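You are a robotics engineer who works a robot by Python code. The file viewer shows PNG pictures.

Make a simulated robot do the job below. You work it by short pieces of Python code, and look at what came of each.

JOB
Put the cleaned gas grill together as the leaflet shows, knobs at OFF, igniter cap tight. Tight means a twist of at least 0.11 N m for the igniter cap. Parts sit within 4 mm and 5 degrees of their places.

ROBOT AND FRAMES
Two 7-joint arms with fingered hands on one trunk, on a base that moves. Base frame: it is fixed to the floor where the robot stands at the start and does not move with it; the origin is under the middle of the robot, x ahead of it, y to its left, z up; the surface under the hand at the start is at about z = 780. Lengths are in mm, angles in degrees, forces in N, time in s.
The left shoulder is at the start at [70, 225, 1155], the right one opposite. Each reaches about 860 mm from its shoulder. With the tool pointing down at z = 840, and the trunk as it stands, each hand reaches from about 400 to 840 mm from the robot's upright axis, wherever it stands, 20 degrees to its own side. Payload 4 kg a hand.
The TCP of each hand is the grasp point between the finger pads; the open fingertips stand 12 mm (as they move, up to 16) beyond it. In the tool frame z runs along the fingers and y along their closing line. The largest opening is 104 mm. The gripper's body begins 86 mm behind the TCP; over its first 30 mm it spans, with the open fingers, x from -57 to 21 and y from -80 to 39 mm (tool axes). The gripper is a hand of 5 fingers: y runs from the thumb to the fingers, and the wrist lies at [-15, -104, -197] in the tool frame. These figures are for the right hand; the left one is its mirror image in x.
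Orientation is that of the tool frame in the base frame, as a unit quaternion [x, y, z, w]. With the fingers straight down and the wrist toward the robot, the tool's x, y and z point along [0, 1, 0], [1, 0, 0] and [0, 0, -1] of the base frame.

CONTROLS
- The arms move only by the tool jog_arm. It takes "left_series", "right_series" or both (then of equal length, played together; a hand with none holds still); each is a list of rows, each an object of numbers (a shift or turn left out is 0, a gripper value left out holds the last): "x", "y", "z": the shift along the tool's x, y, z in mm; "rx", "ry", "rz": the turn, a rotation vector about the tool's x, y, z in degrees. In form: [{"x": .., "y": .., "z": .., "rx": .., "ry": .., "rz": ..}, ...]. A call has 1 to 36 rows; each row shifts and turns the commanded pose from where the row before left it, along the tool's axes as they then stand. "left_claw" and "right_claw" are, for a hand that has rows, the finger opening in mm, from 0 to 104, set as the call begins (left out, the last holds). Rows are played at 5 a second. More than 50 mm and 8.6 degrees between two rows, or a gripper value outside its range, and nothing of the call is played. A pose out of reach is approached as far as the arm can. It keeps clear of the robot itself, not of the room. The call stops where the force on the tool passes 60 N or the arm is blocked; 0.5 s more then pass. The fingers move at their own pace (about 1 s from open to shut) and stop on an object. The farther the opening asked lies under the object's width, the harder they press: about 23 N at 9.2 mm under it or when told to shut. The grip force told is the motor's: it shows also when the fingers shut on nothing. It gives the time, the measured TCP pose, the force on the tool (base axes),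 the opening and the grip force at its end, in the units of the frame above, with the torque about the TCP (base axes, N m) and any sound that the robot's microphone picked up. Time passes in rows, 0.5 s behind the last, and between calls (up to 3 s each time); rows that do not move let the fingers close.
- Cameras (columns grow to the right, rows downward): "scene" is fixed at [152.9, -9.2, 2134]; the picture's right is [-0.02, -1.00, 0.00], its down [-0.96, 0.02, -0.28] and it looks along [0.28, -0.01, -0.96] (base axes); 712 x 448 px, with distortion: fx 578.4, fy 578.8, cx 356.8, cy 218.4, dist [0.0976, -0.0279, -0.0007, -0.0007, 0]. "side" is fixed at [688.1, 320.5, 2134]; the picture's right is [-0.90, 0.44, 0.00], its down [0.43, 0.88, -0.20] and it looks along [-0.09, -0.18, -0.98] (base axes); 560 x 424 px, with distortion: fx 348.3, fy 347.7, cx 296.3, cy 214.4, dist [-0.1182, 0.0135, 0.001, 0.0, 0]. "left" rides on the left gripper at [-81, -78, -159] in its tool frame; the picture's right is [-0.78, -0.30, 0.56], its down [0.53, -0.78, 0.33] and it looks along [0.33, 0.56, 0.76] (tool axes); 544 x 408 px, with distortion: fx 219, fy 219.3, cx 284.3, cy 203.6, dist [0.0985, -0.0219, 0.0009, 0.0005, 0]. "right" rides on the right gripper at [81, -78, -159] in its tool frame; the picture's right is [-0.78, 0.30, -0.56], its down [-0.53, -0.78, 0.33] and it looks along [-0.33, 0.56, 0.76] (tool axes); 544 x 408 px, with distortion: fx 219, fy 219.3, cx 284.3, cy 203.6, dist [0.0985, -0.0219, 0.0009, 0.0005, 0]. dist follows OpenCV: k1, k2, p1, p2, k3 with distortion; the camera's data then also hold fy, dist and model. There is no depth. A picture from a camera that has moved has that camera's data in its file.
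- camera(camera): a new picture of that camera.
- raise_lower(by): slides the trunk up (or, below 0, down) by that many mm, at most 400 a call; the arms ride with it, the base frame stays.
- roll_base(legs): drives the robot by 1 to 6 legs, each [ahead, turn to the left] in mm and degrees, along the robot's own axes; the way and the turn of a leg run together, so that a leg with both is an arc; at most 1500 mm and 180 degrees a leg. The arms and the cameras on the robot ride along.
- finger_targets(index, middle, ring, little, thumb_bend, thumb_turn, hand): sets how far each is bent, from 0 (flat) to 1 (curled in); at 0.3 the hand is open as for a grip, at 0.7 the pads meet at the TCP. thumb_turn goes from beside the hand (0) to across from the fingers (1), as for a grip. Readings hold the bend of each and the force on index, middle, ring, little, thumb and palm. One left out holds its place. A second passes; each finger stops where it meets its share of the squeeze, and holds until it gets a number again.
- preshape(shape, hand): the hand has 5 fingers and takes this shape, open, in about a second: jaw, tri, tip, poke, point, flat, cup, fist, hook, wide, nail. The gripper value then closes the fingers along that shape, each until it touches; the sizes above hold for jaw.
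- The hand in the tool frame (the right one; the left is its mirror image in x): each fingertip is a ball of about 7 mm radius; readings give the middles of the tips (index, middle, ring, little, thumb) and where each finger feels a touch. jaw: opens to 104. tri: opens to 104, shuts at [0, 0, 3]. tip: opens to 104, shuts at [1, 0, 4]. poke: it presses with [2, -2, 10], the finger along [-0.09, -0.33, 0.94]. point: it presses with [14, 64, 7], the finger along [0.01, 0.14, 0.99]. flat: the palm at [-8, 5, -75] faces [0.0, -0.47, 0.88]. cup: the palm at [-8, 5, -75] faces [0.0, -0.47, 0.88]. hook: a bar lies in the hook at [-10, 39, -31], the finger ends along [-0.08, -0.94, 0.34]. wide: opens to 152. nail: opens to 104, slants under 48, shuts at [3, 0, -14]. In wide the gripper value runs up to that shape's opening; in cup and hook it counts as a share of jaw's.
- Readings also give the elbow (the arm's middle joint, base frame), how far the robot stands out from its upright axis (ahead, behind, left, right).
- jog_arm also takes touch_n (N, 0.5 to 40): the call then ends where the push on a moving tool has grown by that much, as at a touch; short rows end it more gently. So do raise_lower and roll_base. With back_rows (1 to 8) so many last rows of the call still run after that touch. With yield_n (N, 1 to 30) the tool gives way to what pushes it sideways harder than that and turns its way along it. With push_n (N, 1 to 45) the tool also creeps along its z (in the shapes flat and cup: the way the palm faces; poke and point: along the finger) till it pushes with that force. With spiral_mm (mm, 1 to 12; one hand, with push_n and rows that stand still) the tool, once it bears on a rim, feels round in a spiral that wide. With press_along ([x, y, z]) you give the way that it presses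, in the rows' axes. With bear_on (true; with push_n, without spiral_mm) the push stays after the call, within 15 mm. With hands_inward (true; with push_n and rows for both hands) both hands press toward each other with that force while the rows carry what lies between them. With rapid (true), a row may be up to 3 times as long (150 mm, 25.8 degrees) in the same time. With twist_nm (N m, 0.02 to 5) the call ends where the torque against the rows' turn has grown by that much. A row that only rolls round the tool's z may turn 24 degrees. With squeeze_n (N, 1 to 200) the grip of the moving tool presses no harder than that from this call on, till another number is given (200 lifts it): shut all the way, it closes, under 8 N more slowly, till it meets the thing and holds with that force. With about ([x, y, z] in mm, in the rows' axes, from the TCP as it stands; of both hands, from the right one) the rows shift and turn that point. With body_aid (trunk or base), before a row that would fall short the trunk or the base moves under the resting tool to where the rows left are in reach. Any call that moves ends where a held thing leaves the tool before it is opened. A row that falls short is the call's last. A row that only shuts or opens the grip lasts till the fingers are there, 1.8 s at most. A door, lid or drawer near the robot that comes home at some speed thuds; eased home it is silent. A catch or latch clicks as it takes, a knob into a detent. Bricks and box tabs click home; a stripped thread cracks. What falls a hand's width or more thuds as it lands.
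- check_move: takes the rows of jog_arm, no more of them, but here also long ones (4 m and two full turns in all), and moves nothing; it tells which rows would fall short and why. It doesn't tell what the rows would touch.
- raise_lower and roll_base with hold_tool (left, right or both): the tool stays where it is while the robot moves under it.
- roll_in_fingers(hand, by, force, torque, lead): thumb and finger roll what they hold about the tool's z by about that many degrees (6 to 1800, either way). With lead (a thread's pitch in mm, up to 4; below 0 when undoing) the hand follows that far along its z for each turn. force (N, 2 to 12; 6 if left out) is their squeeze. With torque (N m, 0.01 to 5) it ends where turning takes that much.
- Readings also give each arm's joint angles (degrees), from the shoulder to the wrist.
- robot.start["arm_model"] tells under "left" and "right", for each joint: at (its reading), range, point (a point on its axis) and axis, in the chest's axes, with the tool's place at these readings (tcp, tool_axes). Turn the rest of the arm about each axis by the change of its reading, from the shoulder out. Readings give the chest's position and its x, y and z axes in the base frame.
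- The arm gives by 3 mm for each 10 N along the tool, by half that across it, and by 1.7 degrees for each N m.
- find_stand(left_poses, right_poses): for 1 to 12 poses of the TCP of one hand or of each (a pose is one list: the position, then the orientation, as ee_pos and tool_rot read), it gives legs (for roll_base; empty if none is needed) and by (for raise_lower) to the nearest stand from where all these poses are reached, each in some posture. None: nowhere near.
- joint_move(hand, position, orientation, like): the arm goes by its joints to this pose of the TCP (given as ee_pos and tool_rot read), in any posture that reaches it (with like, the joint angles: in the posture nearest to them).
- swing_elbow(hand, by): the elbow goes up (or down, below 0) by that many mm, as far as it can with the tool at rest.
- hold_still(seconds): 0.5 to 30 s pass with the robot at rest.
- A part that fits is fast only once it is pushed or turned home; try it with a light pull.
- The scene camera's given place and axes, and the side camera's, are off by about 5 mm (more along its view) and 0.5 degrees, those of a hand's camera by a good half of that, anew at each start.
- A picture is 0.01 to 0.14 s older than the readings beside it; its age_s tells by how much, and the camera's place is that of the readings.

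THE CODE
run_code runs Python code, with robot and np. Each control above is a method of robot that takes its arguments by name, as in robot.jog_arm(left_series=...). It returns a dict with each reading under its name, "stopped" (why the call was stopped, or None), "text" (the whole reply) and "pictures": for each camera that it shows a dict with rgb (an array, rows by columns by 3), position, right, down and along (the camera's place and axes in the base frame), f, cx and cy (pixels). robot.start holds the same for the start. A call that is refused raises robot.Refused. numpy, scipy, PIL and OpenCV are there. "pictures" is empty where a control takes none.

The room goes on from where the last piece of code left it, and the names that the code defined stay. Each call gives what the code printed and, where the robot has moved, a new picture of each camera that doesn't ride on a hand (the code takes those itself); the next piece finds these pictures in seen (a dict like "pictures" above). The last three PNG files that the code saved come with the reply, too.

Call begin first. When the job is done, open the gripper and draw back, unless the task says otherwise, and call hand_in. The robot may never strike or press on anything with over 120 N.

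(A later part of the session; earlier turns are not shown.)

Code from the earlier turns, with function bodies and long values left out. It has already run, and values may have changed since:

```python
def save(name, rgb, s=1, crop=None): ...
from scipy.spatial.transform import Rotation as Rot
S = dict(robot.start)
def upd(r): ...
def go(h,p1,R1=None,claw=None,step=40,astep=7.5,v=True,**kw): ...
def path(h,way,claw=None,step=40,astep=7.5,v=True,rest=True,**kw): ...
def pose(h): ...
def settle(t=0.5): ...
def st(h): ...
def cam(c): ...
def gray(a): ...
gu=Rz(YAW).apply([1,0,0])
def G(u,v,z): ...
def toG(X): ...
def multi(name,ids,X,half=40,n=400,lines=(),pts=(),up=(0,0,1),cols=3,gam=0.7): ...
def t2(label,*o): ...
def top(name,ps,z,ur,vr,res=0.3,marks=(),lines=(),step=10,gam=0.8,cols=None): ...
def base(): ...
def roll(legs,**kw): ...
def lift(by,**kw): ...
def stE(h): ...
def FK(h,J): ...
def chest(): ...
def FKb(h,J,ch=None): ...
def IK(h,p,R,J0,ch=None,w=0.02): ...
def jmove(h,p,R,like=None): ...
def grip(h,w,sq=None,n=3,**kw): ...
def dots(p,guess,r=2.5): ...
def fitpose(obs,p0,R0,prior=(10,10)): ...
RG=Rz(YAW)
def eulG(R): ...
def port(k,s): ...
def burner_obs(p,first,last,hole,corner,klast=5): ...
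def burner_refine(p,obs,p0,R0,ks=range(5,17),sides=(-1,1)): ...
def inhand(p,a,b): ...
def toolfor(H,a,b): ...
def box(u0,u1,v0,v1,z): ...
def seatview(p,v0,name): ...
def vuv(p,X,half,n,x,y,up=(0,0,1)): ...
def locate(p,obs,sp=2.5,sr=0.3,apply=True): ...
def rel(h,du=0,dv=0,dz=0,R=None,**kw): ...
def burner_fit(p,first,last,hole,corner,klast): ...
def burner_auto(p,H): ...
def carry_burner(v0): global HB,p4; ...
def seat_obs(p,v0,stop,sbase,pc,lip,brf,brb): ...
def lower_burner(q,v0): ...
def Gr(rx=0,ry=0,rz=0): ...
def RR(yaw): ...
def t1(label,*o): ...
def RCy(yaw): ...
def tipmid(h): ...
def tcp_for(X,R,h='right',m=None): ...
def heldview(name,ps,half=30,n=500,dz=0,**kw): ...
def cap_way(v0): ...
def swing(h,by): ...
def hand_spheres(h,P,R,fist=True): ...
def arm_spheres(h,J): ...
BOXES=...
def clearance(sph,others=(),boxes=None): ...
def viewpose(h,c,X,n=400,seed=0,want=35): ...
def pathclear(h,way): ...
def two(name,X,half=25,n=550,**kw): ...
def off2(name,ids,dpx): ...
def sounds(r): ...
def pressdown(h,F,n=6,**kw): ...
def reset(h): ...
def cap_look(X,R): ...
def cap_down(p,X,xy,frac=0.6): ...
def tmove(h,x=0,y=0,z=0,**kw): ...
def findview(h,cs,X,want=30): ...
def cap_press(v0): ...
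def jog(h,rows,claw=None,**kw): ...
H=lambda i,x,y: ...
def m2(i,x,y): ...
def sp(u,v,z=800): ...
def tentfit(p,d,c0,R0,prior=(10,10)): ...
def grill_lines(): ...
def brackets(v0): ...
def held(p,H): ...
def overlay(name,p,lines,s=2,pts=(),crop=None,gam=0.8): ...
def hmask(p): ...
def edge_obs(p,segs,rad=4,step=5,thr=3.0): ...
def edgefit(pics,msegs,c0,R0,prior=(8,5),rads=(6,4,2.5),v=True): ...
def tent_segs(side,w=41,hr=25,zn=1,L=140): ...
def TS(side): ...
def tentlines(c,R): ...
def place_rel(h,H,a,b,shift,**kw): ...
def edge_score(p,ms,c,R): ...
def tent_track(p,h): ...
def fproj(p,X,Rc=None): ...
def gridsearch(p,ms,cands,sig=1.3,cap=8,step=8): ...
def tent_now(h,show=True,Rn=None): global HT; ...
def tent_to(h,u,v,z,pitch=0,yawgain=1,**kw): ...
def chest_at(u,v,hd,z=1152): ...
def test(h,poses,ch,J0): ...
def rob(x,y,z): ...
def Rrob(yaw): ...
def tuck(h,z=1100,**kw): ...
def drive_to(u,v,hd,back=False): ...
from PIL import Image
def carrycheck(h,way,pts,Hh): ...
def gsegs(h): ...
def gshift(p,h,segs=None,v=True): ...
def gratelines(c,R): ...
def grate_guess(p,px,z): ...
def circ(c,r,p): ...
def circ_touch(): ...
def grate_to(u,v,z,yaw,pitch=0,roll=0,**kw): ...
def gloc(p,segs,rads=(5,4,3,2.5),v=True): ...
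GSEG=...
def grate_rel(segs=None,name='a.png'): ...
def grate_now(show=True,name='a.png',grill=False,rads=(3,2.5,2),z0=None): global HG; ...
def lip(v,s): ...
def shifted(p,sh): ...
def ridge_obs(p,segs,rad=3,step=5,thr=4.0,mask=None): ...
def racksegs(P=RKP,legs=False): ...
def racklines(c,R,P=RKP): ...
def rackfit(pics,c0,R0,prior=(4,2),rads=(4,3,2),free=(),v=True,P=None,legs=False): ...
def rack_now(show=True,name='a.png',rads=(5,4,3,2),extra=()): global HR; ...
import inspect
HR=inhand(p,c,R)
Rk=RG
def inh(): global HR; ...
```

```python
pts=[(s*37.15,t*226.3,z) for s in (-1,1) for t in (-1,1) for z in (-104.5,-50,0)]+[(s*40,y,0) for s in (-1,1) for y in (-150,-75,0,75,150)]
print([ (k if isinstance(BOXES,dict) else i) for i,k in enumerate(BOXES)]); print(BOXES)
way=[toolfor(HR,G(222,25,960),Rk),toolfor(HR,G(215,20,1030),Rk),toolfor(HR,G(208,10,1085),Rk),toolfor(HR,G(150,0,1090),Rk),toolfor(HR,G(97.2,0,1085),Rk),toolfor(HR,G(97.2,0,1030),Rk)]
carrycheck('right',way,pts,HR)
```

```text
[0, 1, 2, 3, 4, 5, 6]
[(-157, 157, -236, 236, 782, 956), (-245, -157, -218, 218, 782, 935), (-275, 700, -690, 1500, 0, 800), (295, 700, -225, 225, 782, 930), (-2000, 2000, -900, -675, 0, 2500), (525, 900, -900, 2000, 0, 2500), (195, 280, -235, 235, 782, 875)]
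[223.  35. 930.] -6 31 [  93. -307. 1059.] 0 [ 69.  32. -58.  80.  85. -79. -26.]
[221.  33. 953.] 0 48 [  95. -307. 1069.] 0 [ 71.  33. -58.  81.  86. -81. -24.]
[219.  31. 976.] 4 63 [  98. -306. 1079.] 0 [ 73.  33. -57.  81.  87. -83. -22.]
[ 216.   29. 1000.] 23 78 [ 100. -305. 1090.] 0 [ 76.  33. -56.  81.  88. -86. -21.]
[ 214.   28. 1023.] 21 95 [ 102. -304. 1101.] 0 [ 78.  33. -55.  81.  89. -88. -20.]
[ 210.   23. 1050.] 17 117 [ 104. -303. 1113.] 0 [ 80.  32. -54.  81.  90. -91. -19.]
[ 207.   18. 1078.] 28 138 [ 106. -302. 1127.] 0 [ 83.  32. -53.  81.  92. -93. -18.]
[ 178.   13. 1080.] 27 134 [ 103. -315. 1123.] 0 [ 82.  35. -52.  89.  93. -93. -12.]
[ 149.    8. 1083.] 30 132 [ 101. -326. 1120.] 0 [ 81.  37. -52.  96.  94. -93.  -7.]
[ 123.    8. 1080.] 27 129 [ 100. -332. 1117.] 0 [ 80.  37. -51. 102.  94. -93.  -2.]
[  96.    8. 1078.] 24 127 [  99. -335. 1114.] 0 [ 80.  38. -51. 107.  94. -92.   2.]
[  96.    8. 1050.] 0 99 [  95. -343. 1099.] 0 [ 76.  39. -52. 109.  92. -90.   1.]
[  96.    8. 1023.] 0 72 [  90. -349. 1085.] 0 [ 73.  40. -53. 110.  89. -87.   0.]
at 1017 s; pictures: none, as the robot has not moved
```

```python
r=path('right',way[:3],step=8,astep=2,touch_n=6); settle(); st('right'); stE('right'); p,a,b=rack_now(rads=(4,3,2)); print(S['right_touch'])
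```

```text
right t=1024.9 est=[ 646.11   -8.45 1077.6 ] d=[-0.31 -0.35 -0.4 ] q=[0.078, 0.995, -0.05, -0.032] F=[-0.4, -0.2, -3.8] T=[0.07, -0.01, 0.02] gap=61.7 gf=23.1 ff=[15.7, 4.9, 0.0, 0.0, 20.3, 0.0] elb=[497.5, -316.9, 1132.0] J=[83.9, 33.4, -55.3, 81.7, 93.1, -91.8, -17.4]
right t=1025.4 est=[ 646.11   -8.45 1077.6 ] d=[-0.41 -0.35 -0.4 ] q=[0.078, 0.995, -0.05, -0.032] F=[-1.3, 0.8, -4.0] T=[0.03, 0.01, 0.01] gap=61.3 gf=22.6 ff=[15.7, 5.9, 0.0, 0.0, 21.2, 0.0] elb=[497.5, -316.9, 1132.0] J=[83.9, 33.4, -55.3, 81.7, 93.1, -91.8, -17.4]
   elbow G [ 102.15 -308.56 1132.  ] out [647.0, 270.0, 614.0, 474.0]
rack [ 208.08    9.74 1084.71] [ 0.25 -0.6   0.39] n 170 med 0.14 sd [0.09 0.06 0.2  0.09 0.22 0.05] {}
   in hand [-1.02 -8.39 -6.34] [ 5.59 -4.97  1.34] tips {'FL': [170.5, 236.2, 980.8], 'BL': [244.8, 236.7, 981.6], 'FR': [173.6, -216.3, 978.8], 'BR': [247.8, -215.8, 979.6]}
[[9.0, 42.9, -8.7], [-8.5, 43.1, -11.2], None, None, [0.7, -35.4, -1.7]]
at 1025 s; pictures: scene, side, a.png
```

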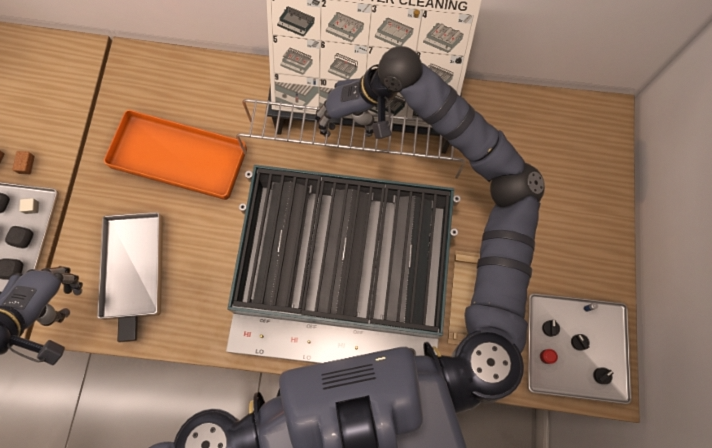

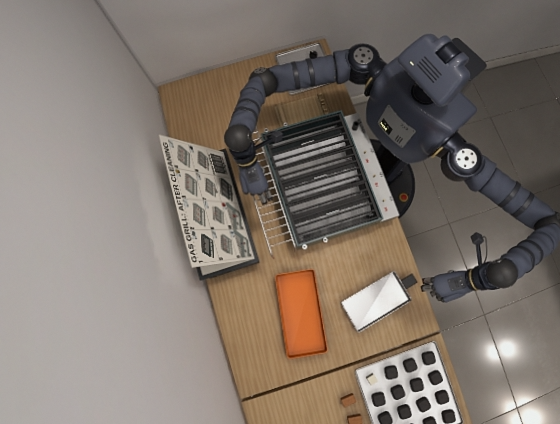

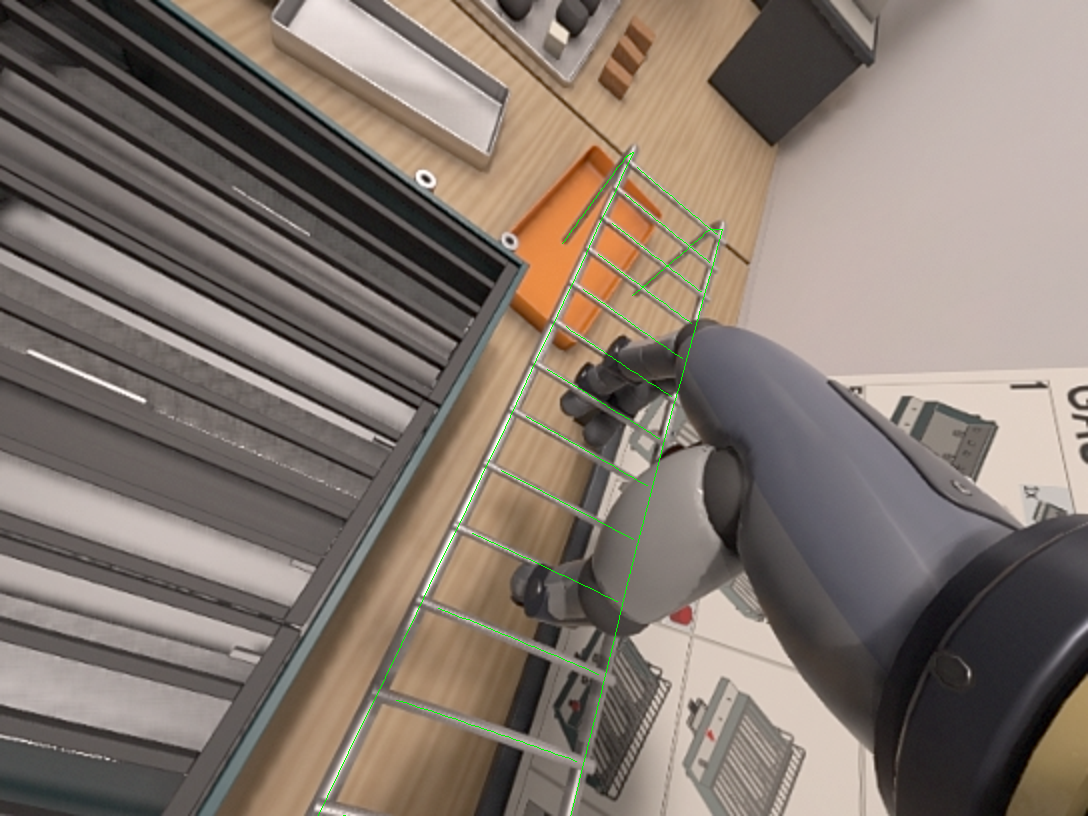

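```python
r=path('right',[toolfor(HR,G(150,0,1088),RG),toolfor(HR,G(97.2,0,1085),RG),toolfor(HR,G(97.2,0,1076),RG)],step=8,astep=2,touch_n=6); settle(); st('right'); stE('right')
SOCK={'FL':G(60,226.3,955),'BL':G(134.3,226.3,955),'FR':G(60,-226.3,955),'BR':G(134.3,-226.3,955)}
def ring(c,r,n=12): return [c+[r*np.cos(t),r*np.sin(t),0] for t in np.linspace(0,2*np.pi,n+1)]
socklines=[ring(c,8) for c in SOCK.values()]
p,a,b=rack_now(rads=(4,3,2),extra=socklines)
```

```text
right t=1031.2 est=[ 534.83   -2.9  1069.01] d=[-0.13 -0.1   0.19] q=[0.082, 0.995, -0.049, -0.042] F=[0.9, 0.0, -3.5] T=[0.03, -0.03, 0.02] gap=60.9 gf=22.7 ff=[16.3, 5.6, 0.1, 0.1, 21.5, 0.1] elb=[486.5, -350.3, 1111.1] J=[79.5, 39.2, -53.0, 107.7, 94.5, -90.2, 2.7]
right t=1031.7 est=[ 534.83   -2.9  1069.01] d=[-0.13 -0.1   0.19] q=[0.082, 0.995, -0.049, -0.042] F=[-0.3, -0.5, -4.4] T=[0.03, 0.0, 0.01] gap=60.9 gf=22.8 ff=[16.3, 5.7, 0.0, 0.0, 21.5, 0.0] elb=[486.5, -350.3, 1111.1] J=[79.5, 39.2, -53.0, 107.7, 94.5, -90.2, 2.7]
   elbow G [  95.86 -343.16 1111.1 ] out [541.0, 270.0, 614.0, 499.0]
rack [  97.07   -0.11 1075.73] [ 0.14  0.02 -0.26] n 171 med 0.15 sd [0.09 0.06 0.24 0.12 0.26 0.05] {}
   in hand [-1.   -8.36 -5.93] [ 5.69 -5.    1.11] tips {'FL': [60.9, 226.6, 971.8], 'BL': [135.2, 226.3, 971.8], 'FR': [58.9, -226.0, 970.7], 'BR': [133.2, -226.3, 970.7]}
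at 1032 s; pictures: scene, side, a.png
```

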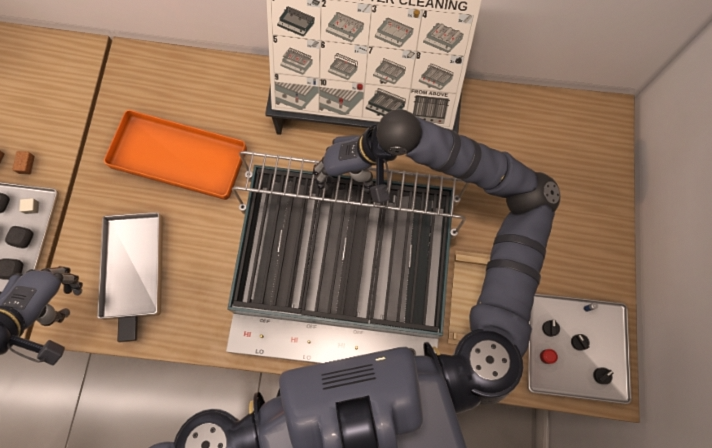

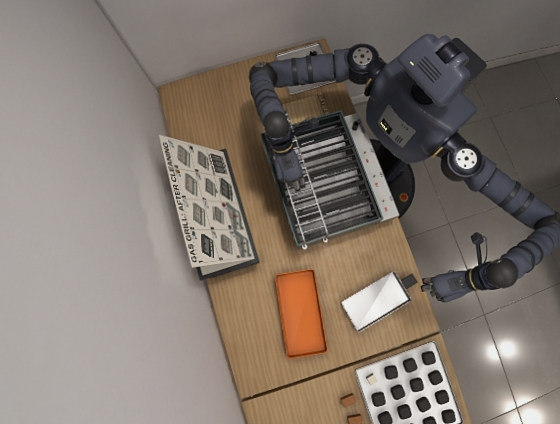

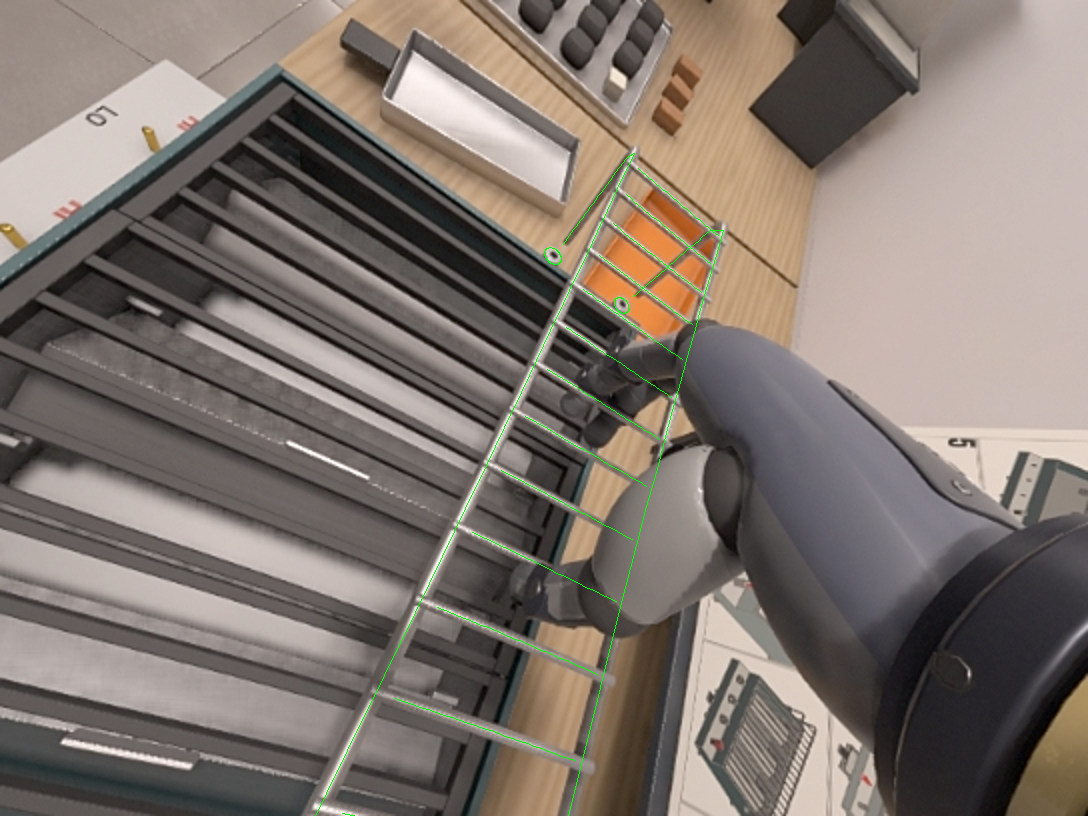

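```python
BOXES[6]=(50,145,-235,235,955,1085)
vp=findview('left',[G(-90,260,1060),G(-120,270,1090),G(-140,280,1120),G(-100,330,1100)],G(97,180,965),want=35)
print(pose('left')[0],toG(pose('left')[0]),eulG(pose('left')[1]))
```

```text
view [ 41.77 344.81 942.99] turn 21 clear 81 133 [424.  64.] [ 47.79  68.52 -52.92 122.95  43.03 -45.6   36.28]
[ -90.  260. 1060.] 81.3811591430158 every row is in reach
left fingertips at the last pose, as now bent (base frame): [[546.0, 329.0, 94
[ 314.5  487.  1097. ] [-190.01  462.41 1097.  ] [179.98   0.16  87.22]
at 1032 s; pictures: scene, side
```

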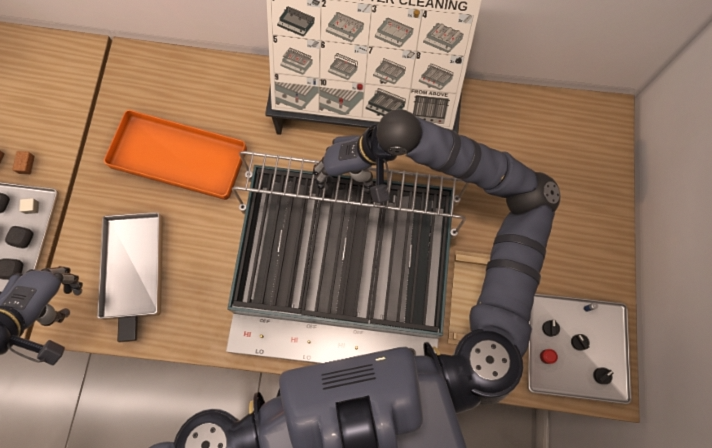

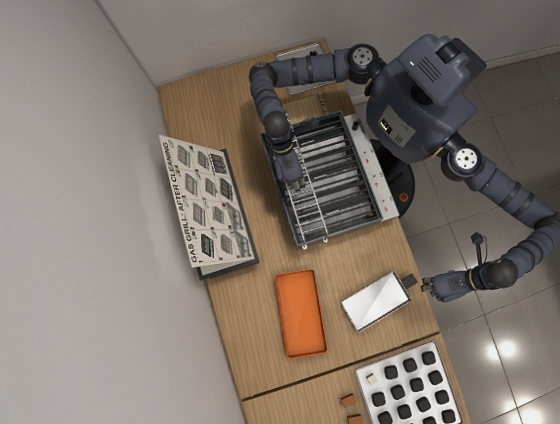

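```python
go('left',*vp,step=25,astep=5); settle(); st('left'); st('right')
p,a,b=rack_now(rads=(3,2),extra=socklines,show=False)
pl=cam('left'); overlay('b.png',pl,racklines(a,b)+socklines); save('a.png',pl['rgb'],s=2) if False else None
Image.fromarray(np.asarray(pl['rgb'])).resize((1088,816),Image.BICUBIC).save('a.png'); print(pl['id'],p['id'])
```

```text
left t=1035.4 est=[528.21 338.84 942.8 ] d=[ 0.19  0.16 -0.1 ] q=[0.749, 0.637, 0.14, 0.118] F=[0.5, -0.1, -0.3] T=[0.02, -0.04, -0.02] gap=26.2 gf=0.0 ff=[0.0, 0.2, 0.1, 0.0, 0.1, 0.0] elb=[97.3, 533.0, 1100.4] J=[61.7, 71.4, -69.4, 123.0, 41.3, -41.7, 42.4]
left t=1035.9 est=[528.21 338.84 942.8 ] d=[ 0.19  0.16 -0.1 ] q=[0.749, 0.637, 0.14, 0.118] F=[0.2, -1.6, -1.3] T=[0.0, -0.04, 0.04] gap=26.2 gf=0.1 ff=[0.0, 0.0, 0.0, 0.1, 0.1, 0.1] elb=[97.3, 533.0, 1100.4] J=[61.7, 71.4, -69.4, 123.0, 41.3, -41.7, 42.4]
right t=1035.9 est=[ 534.61   -3.6  1069.13] d=[-0.51 -1.6   0.27] q=[0.082, 0.995, -0.049, -0.042] F=[-0.2, -0.3, -3.3] T=[0.02, 0.02, -0.01] gap=60.9 gf=22.9 ff=[16.3, 5.5, 0.0, 0.0, 21.5, 0.0] elb=[486.9, -349.9, 1114.2] J=[79.3, 39.4, -53.0, 108.0, 94.5, -90.1, 2.7]
rack [  96.95   -0.84 1075.92] [ 0.15 -0.03 -0.29] n 171 med 0.14 sd [0.08 0.06 0.24 0.12 0.26 0.05] {}
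   in hand [-1.   -8.36 -6.02] [ 5.65 -5.07  1.1 ] tips {'FL': [61.0, 225.9, 972.0], 'BL': [135.3, 225.6, 972.1], 'FR': [58.7, -226.7, 970.8], 'BR': [133.0, -227.0, 970.8]}
251 250
at 1036 s; pictures: scene, side, b.png, a.png
```

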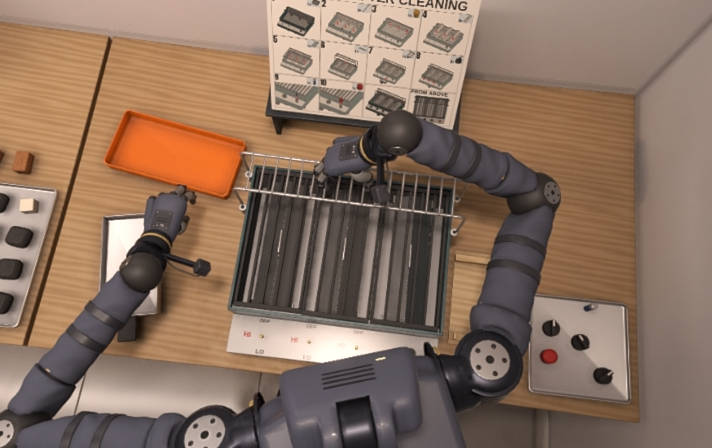

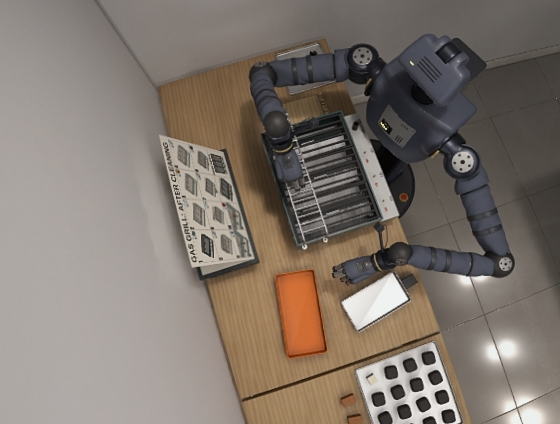

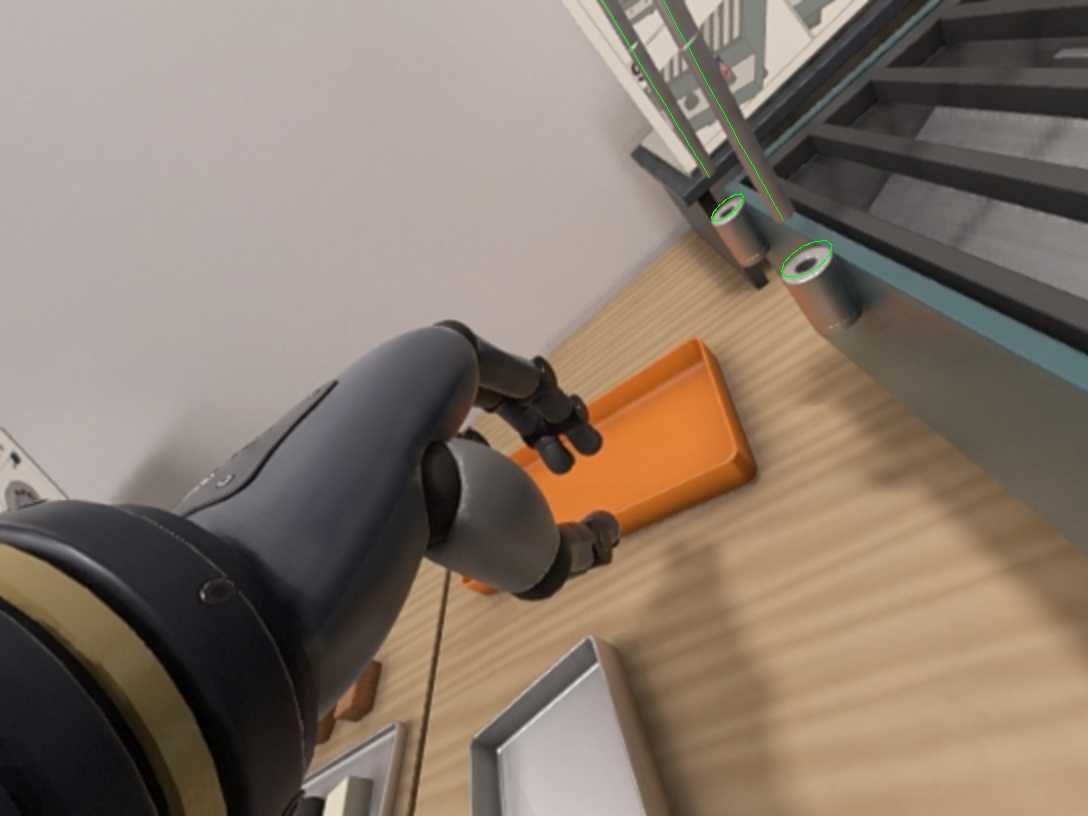

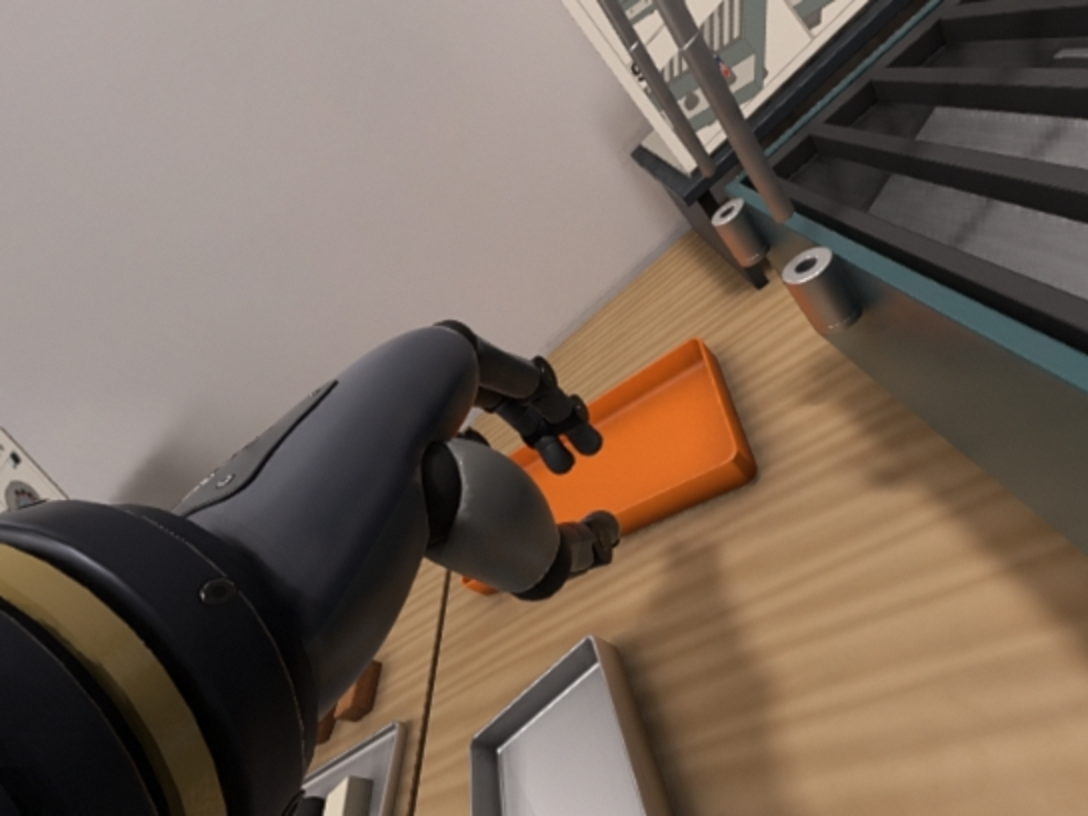

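```python
def rackpose(L,yaw,roll,pitch=0):
    R=RG*Rot.from_euler('xyz',[roll,pitch,yaw],degrees=True); return G(*L)-R.apply([0,226.3,-104.5]),R
def rack_move(L,yaw,roll,pitch=0,a=None,b=None,**kw):
    # relative move: from measured rack pose (a,b) to the wanted one
    c,R=rackpose(L,yaw,roll,pitch); P,Rt=pose('right'); dR=R*b.inv()
    return go('right',c+dR.apply(P-a),dR*Rt,**kw)
rack_move((97.15,226.3,957.5),0,-1.0,0,a,b,step=2,astep=0.5,touch_n=4); settle()
p,a,b=rack_now(rads=(3,2),extra=socklines,show=False); pl=cam('left')
multi('a.png',[p['id'],pl['id']],SOCK['FL']+[0,0,5],22,n=500); multi('b.png',[p['id'],pl['id']],SOCK['BL']+[0,0,5],22,n=500)
```

```text
right t=1037.9 est=[ 534.69   -1.28 1059.2 ] d=[-1.19 -0.52  0.6 ] q=[0.078, 0.994, -0.061, -0.041] F=[0.2, -0.1, -3.5] T=[0.06, 0.0, 0.0] gap=60.9 gf=23.1 ff=[16.4, 5.7, 0.0, 0.1, 21.5, 0.1] elb=[488.3, -345.2, 1111.2] J=[79.0, 38.5, -54.1, 107.4, 93.5, -90.5, 2.3]
rack [  96.79    1.64 1066.28] [-1.03 -0.21  0.11] n 173 med 0.13 sd [0.08 0.06 0.24 0.11 0.25 0.05] {}
   in hand [-1.02 -8.35 -6.15] [ 5.6  -5.28  1.18] tips {'FL': [59.6, 226.0, 957.6], 'BL': [133.9, 226.1, 957.9], 'FR': [60.4, -226.6, 965.7], 'BR': [134.7, -226.4, 966.0]}
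at 1038 s; pictures: scene, side, a.png, b.png
```

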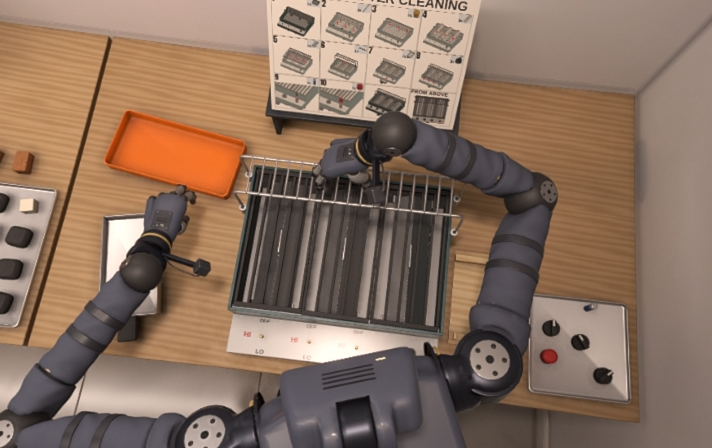

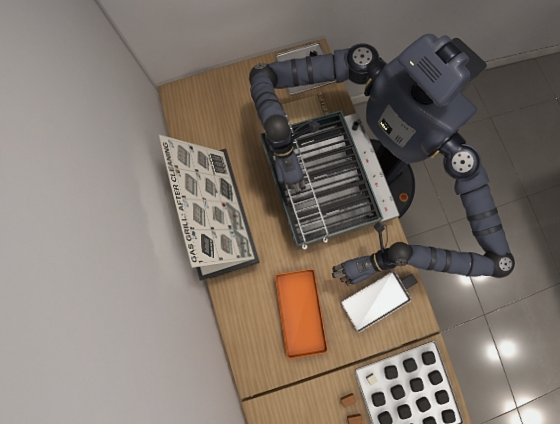

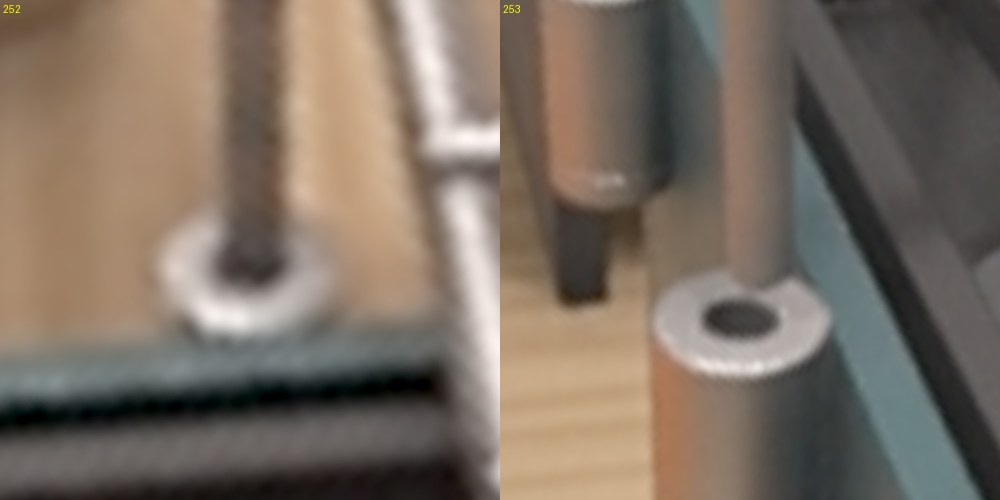

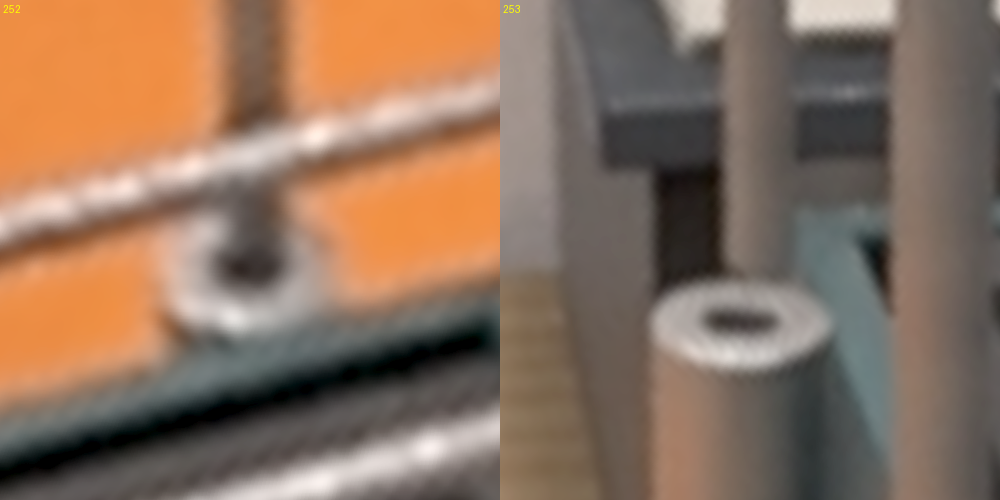

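```python
rel('right',-0.4,1.7,0,step=1,touch_n=4); settle()
def lookL():
    global p,a,b,pl
    p,a,b=rack_now(rads=(3,2),extra=socklines,show=False); pl=cam('left')
    multi('a.png',[p['id'],pl['id']],SOCK['FL']+[0,0,5],22,n=500); multi('b.png',[p['id'],pl['id']],SOCK['BL']+[0,0,5],22,n=500)
r=rel('right',0,0,-8,step=1,touch_n=2.5); print(sounds(r)); settle(); lookL()
```

```text
right t=1039.7 est=[ 534.57    0.56 1059.09] d=[ 0.13  0.34 -0.39] q=[0.078, 0.994, -0.061, -0.041] F=[1.1, 0.4, -3.1] T=[0.0, -0.02, -0.03] gap=60.9 gf=22.7 ff=[16.3, 5.6, 0.0, 0.0, 21.4, 0.0] elb=[490.8, -341.6, 1111.2] J=[79.1, 38.1, -54.3, 107.1, 93.3, -90.5, 2.3]
right t=1042.6 est=[ 534.72    0.3  1050.81] d=[ 0.58 -1.   -1.11] q=[0.078, 0.994, -0.061, -0.041] F=[0.2, -0.1, -3.1] T=[0.03, -0.03, 0.01] gap=60.9 gf=22.7 ff=[16.3, 5.7, 0.1, 0.0, 21.6, 0.0] elb=[486.7, -345.4, 1109.2] J=[78.0, 39.0, -55.2, 108.0, 92.7, -89.0, 1.9]
[]
rack [  96.62    3.2  1057.82] [-0.91 -0.14  0.17] n 167 med 0.12 sd [0.08 0.06 0.24 0.11 0.25 0.05] {}
   in hand [-1.04 -8.36 -6.08] [ 5.72 -5.22  1.22] tips {'FL': [59.1, 227.7, 949.6], 'BL': [133.4, 227.9, 949.8], 'FR': [60.4, -224.8, 956.8], 'BR': [134.7, -224.6, 957.0]}
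at 1043 s; pictures: scene, side, a.png, b.png
```

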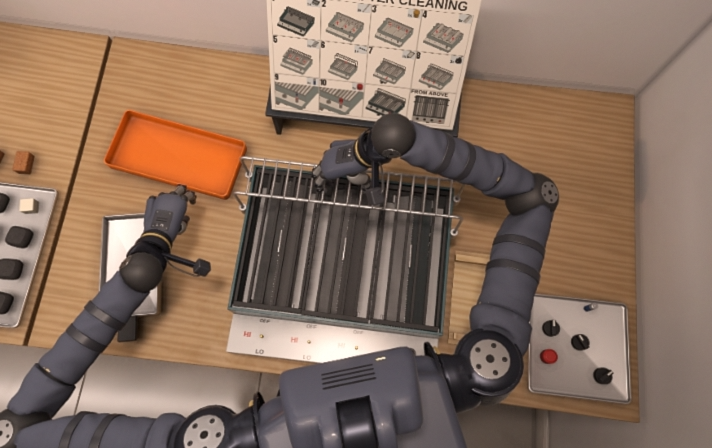

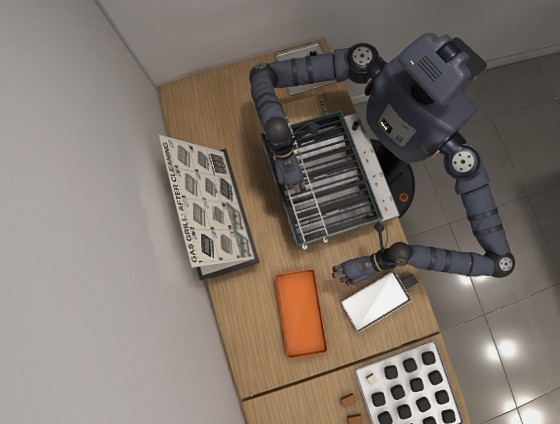

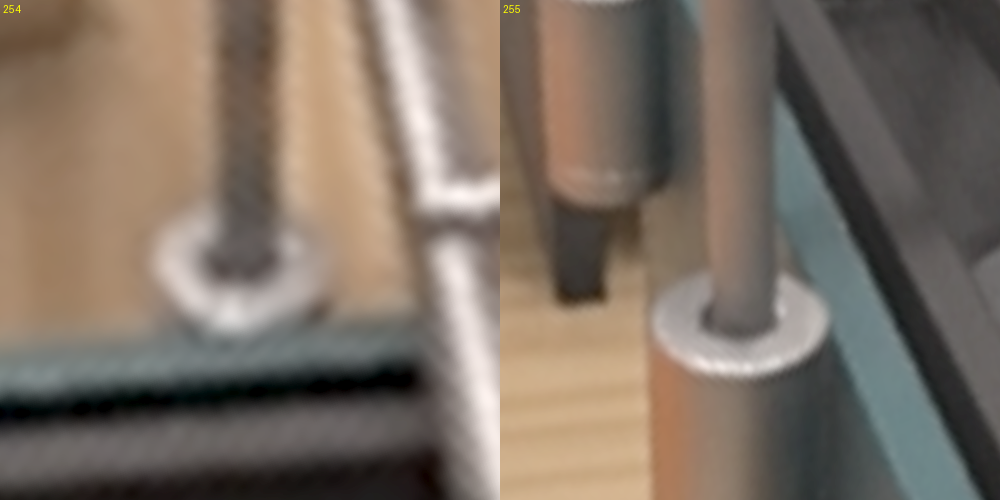

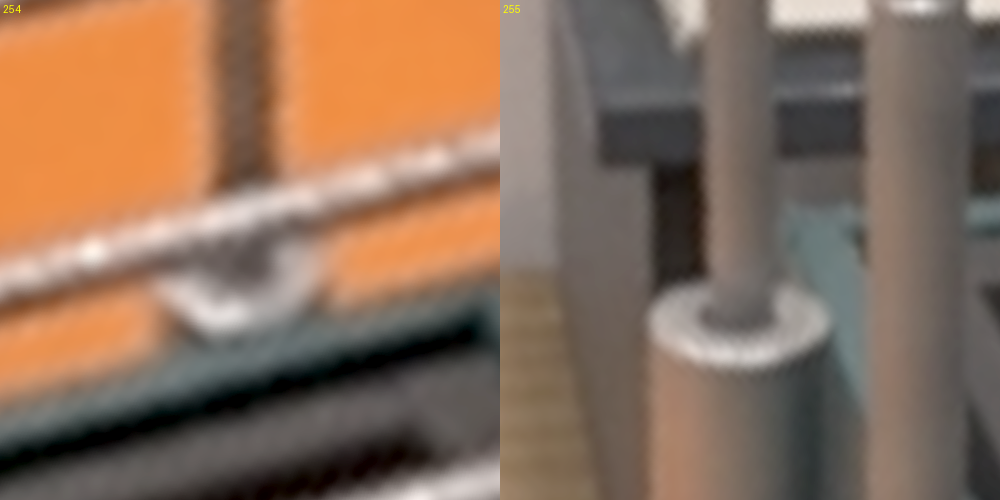

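```python
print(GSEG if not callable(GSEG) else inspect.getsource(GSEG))
segs=[((-156.5,-100,5),(-156.5,210,5)),((-152.3,-100,5),(-152.3,205,5)),((-150,217.6,5),(40,217.6,5)),((-150,213.2,5),(40,213.2,5)),((156.5,-150,5),(156.5,100,5))]
c_,R_,f=gloc(p,segs,rads=(3,2.5,2))
for n,s,t in (('FL',-1,1),('BL',1,1),('FR',-1,-1),('BR',1,-1)): print(n,toG(f(a+b.apply([s*37.15,t*226.3,-104.5]))).round(1))
overlay('a.png',p,[[c_+R_.apply(q) for q in s] for s in segs],gam=0.7)
ps=cam('scene'); multi('b.png',[ps['id']],SOCK['FR']+[37,0,5],70,n=700,up=gu)
```

```text
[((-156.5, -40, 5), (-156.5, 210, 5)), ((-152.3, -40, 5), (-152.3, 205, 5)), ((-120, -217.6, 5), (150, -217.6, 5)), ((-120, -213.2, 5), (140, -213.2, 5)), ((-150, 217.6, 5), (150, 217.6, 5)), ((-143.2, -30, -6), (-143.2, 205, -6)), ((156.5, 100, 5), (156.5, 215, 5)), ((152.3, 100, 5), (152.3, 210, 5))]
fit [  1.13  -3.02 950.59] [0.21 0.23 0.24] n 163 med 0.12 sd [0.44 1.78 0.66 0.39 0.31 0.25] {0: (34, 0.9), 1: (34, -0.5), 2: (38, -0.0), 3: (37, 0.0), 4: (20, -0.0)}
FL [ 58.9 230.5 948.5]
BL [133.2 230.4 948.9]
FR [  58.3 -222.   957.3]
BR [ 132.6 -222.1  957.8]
at 1043 s; pictures: a.png, b.png
```

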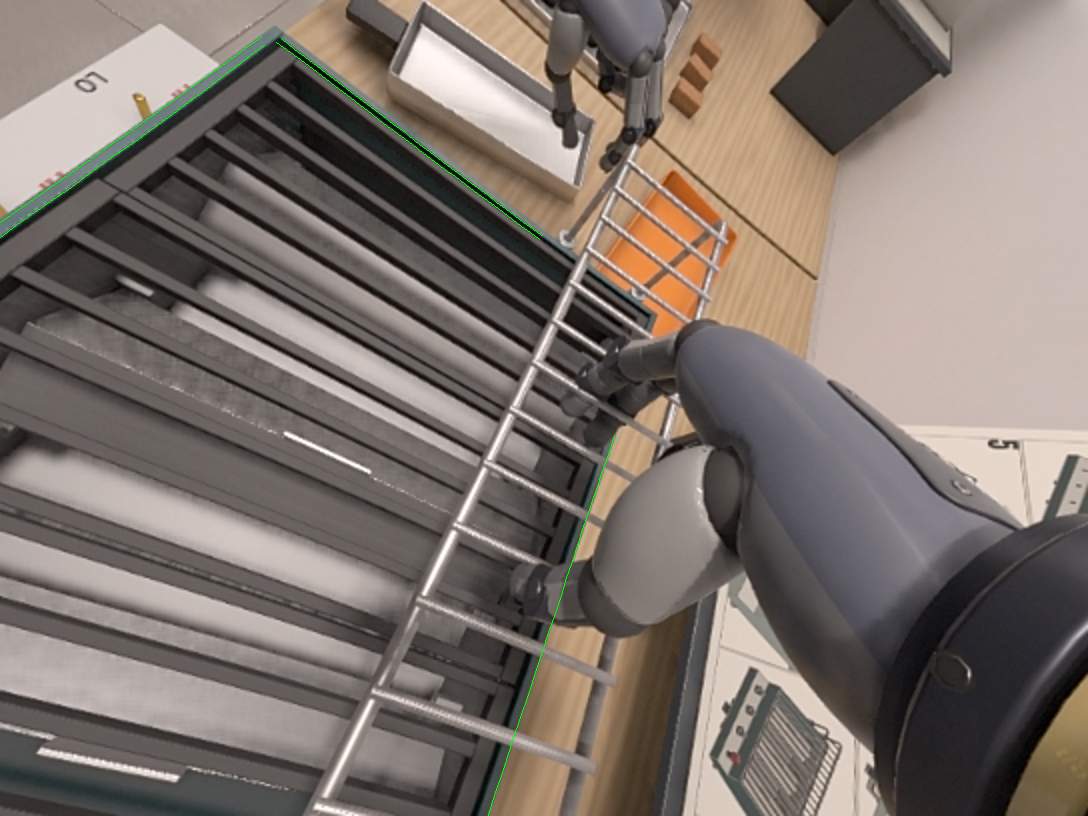

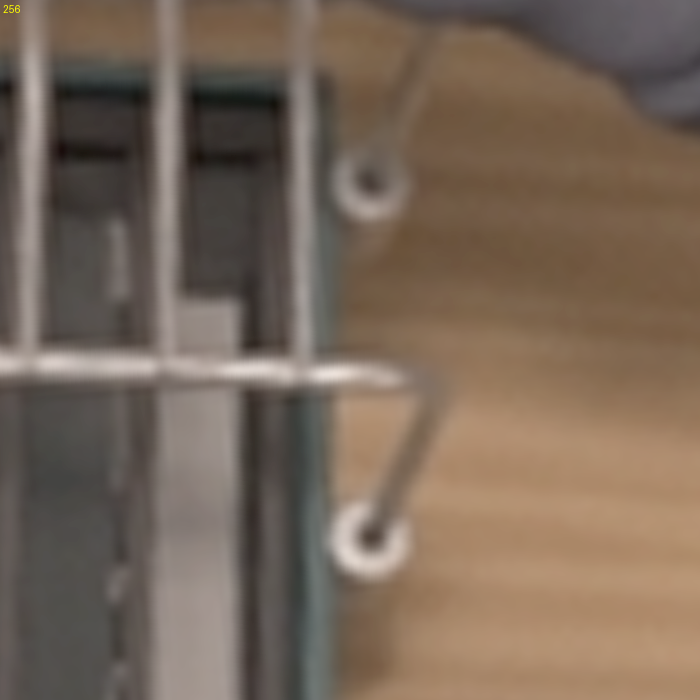

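```python
Lt=toG(a+b.apply([0,226.3,-104.5])); e=eulG(b); print(Lt,e)
r=rack_move(Lt+[0,0,-5],e[2]-0.05,0.0,0,a,b,step=1,astep=0.15,touch_n=2.5); print(sounds(r)); settle()
p,a,b=rack_now(rads=(3,2),extra=socklines,show=True); ps=cam('scene'); multi('b.png',[ps['id']],SOCK['FR']+[37,0,5],70,n=700,up=gu)
```

```text
[ 96.22 227.81 949.73] [-0.91 -0.14  0.17]
right t=1046.0 est=[ 534.56   -1.27 1042.35] d=[-0.06 -0.53 -2.35] q=[0.08, 0.994, -0.053, -0.043] F=[0.1, 0.6, -4.3] T=[0.08, -0.01, 0.05] gap=60.8 gf=23.0 ff=[16.5, 5.8, 0.1, 0.1, 21.7, 0.0] elb=[486.2, -354.2, 1101.6] J=[76.2, 40.1, -55.0, 109.0, 92.0, -87.4, 1.4]
[]
rack [  96.51    1.6  1049.29] [0.02 0.3  0.15] n 167 med 0.1 sd [0.08 0.06 0.23 0.1  0.24 0.05] {}
   in hand [-0.86 -8.28 -6.13] [ 5.78 -4.93  1.27] tips {'FL': [58.2, 227.8, 945.1], 'BL': [132.5, 228.0, 944.7], 'FR': [59.4, -224.8, 944.9], 'BR': [133.7, -224.6, 944.5]}
at 1046 s; pictures: scene, side, a.png, b.png
```

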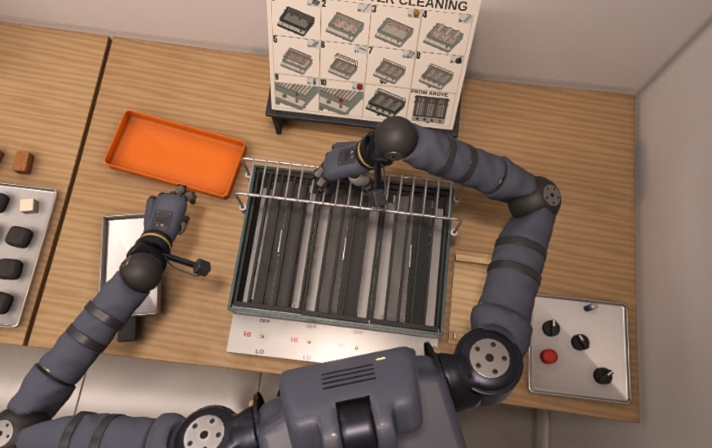

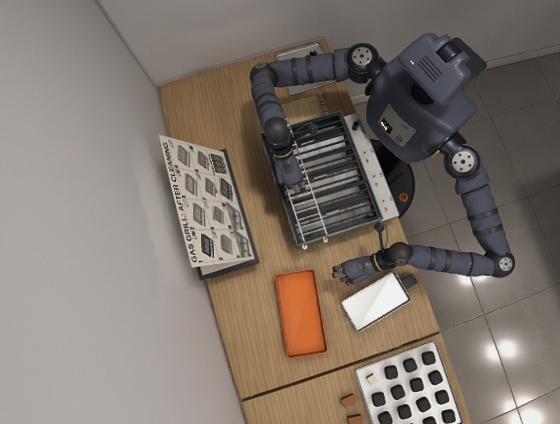

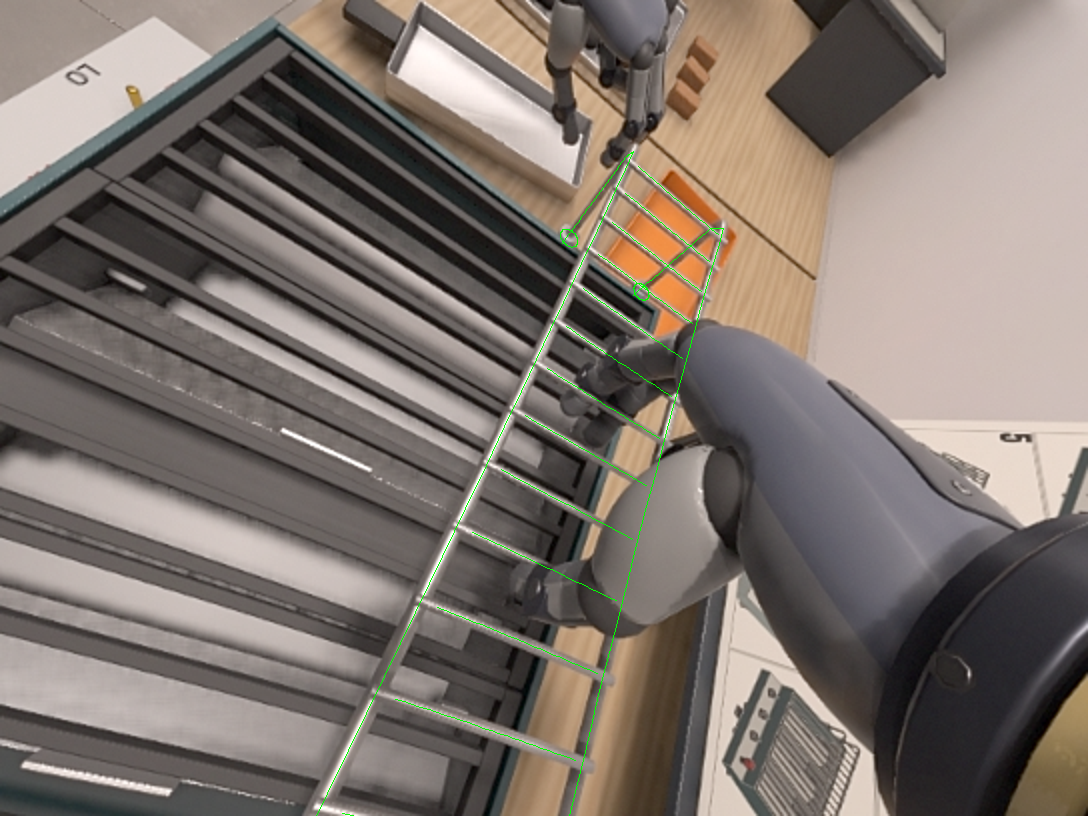

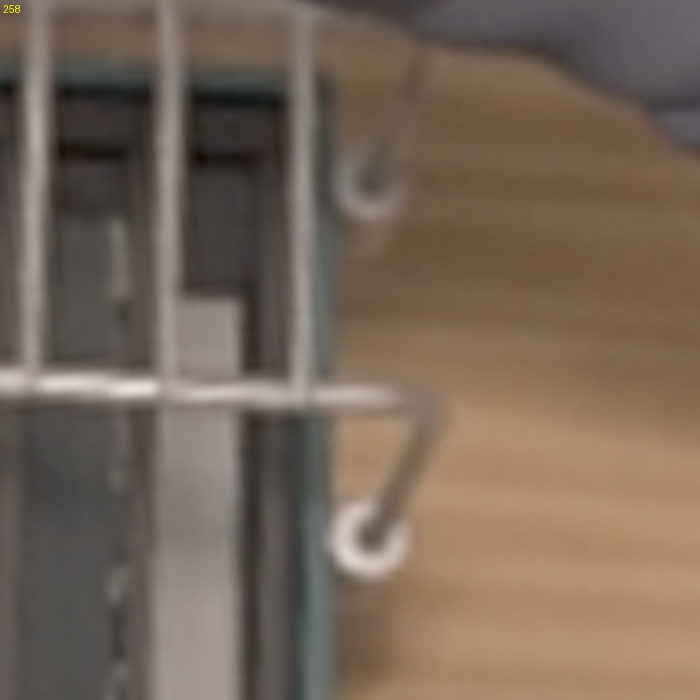

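```python
r=rel('right',0.3,0,-28,step=1.5,touch_n=6); print(sounds(r),r['stopped']); settle(); st('right')
p,a,b=rack_now(rads=(4,3,2),extra=socklines,show=True)
```

```text
STOPPED stopped in row 15 (right hand): the force on the tool changed by as much as was asked; the commanded pose now lies on the row's line, as far along as the tool got
right t=1050.5 est=[ 534.74   -1.29 1024.71] d=[-0.84 -0.31 -0.01] q=[0.08, 0.995, -0.052, -0.043] F=[-0.2, 0.1, 0.0] T=[0.1, -0.01, 0.01] gap=60.1 gf=23.0 ff=[16.5, 5.1, 0.1, 0.0, 21.5, 0.0] elb=[480.4, -355.5, 1097.5] J=[74.2, 40.5, -55.6, 109.8, 90.5, -85.8, 1.0]
   err [  0.11  -0.02 -10.36]
["stopped in row 15 (right hand): the force on the tool changed by as much as was asked; the commanded pose now lies on the row's line, as far along as the tool got"] stopped in row 15 (right hand): the force on the tool changed by as much as was asked; the commanded pose now lies on the row's line, as far along as the tool got
right t=1051.0 est=[ 534.74   -1.29 1024.71] d=[-0.84 -0.31 -0.01] q=[0.08, 0.995, -0.052, -0.043] F=[0.2, -0.2, -0.4] T=[0.09, 0.0, 0.04] gap=60.1 gf=22.7 ff=[16.5, 5.2, 0.0, 0.0, 21.4, 0.0] elb=[480.4, -355.5, 1097.5] J=[74.2, 40.5, -55.6, 109.8, 90.5, -85.8, 1.0]
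rack [  96.68    1.49 1031.92] [0.25 0.12 0.23] n 169 med 0.12 sd [0.08 0.06 0.23 0.11 0.24 0.05] {}
   in hand [-0.82 -8.42 -6.39] [ 5.98 -5.14  1.35] tips {'FL': [58.4, 228.1, 928.5], 'BL': [132.7, 228.4, 928.3], 'FR': [60.2, -224.5, 926.5], 'BR': [134.5, -224.2, 926.3]}
at 1051 s; pictures: scene, side, a.png
```

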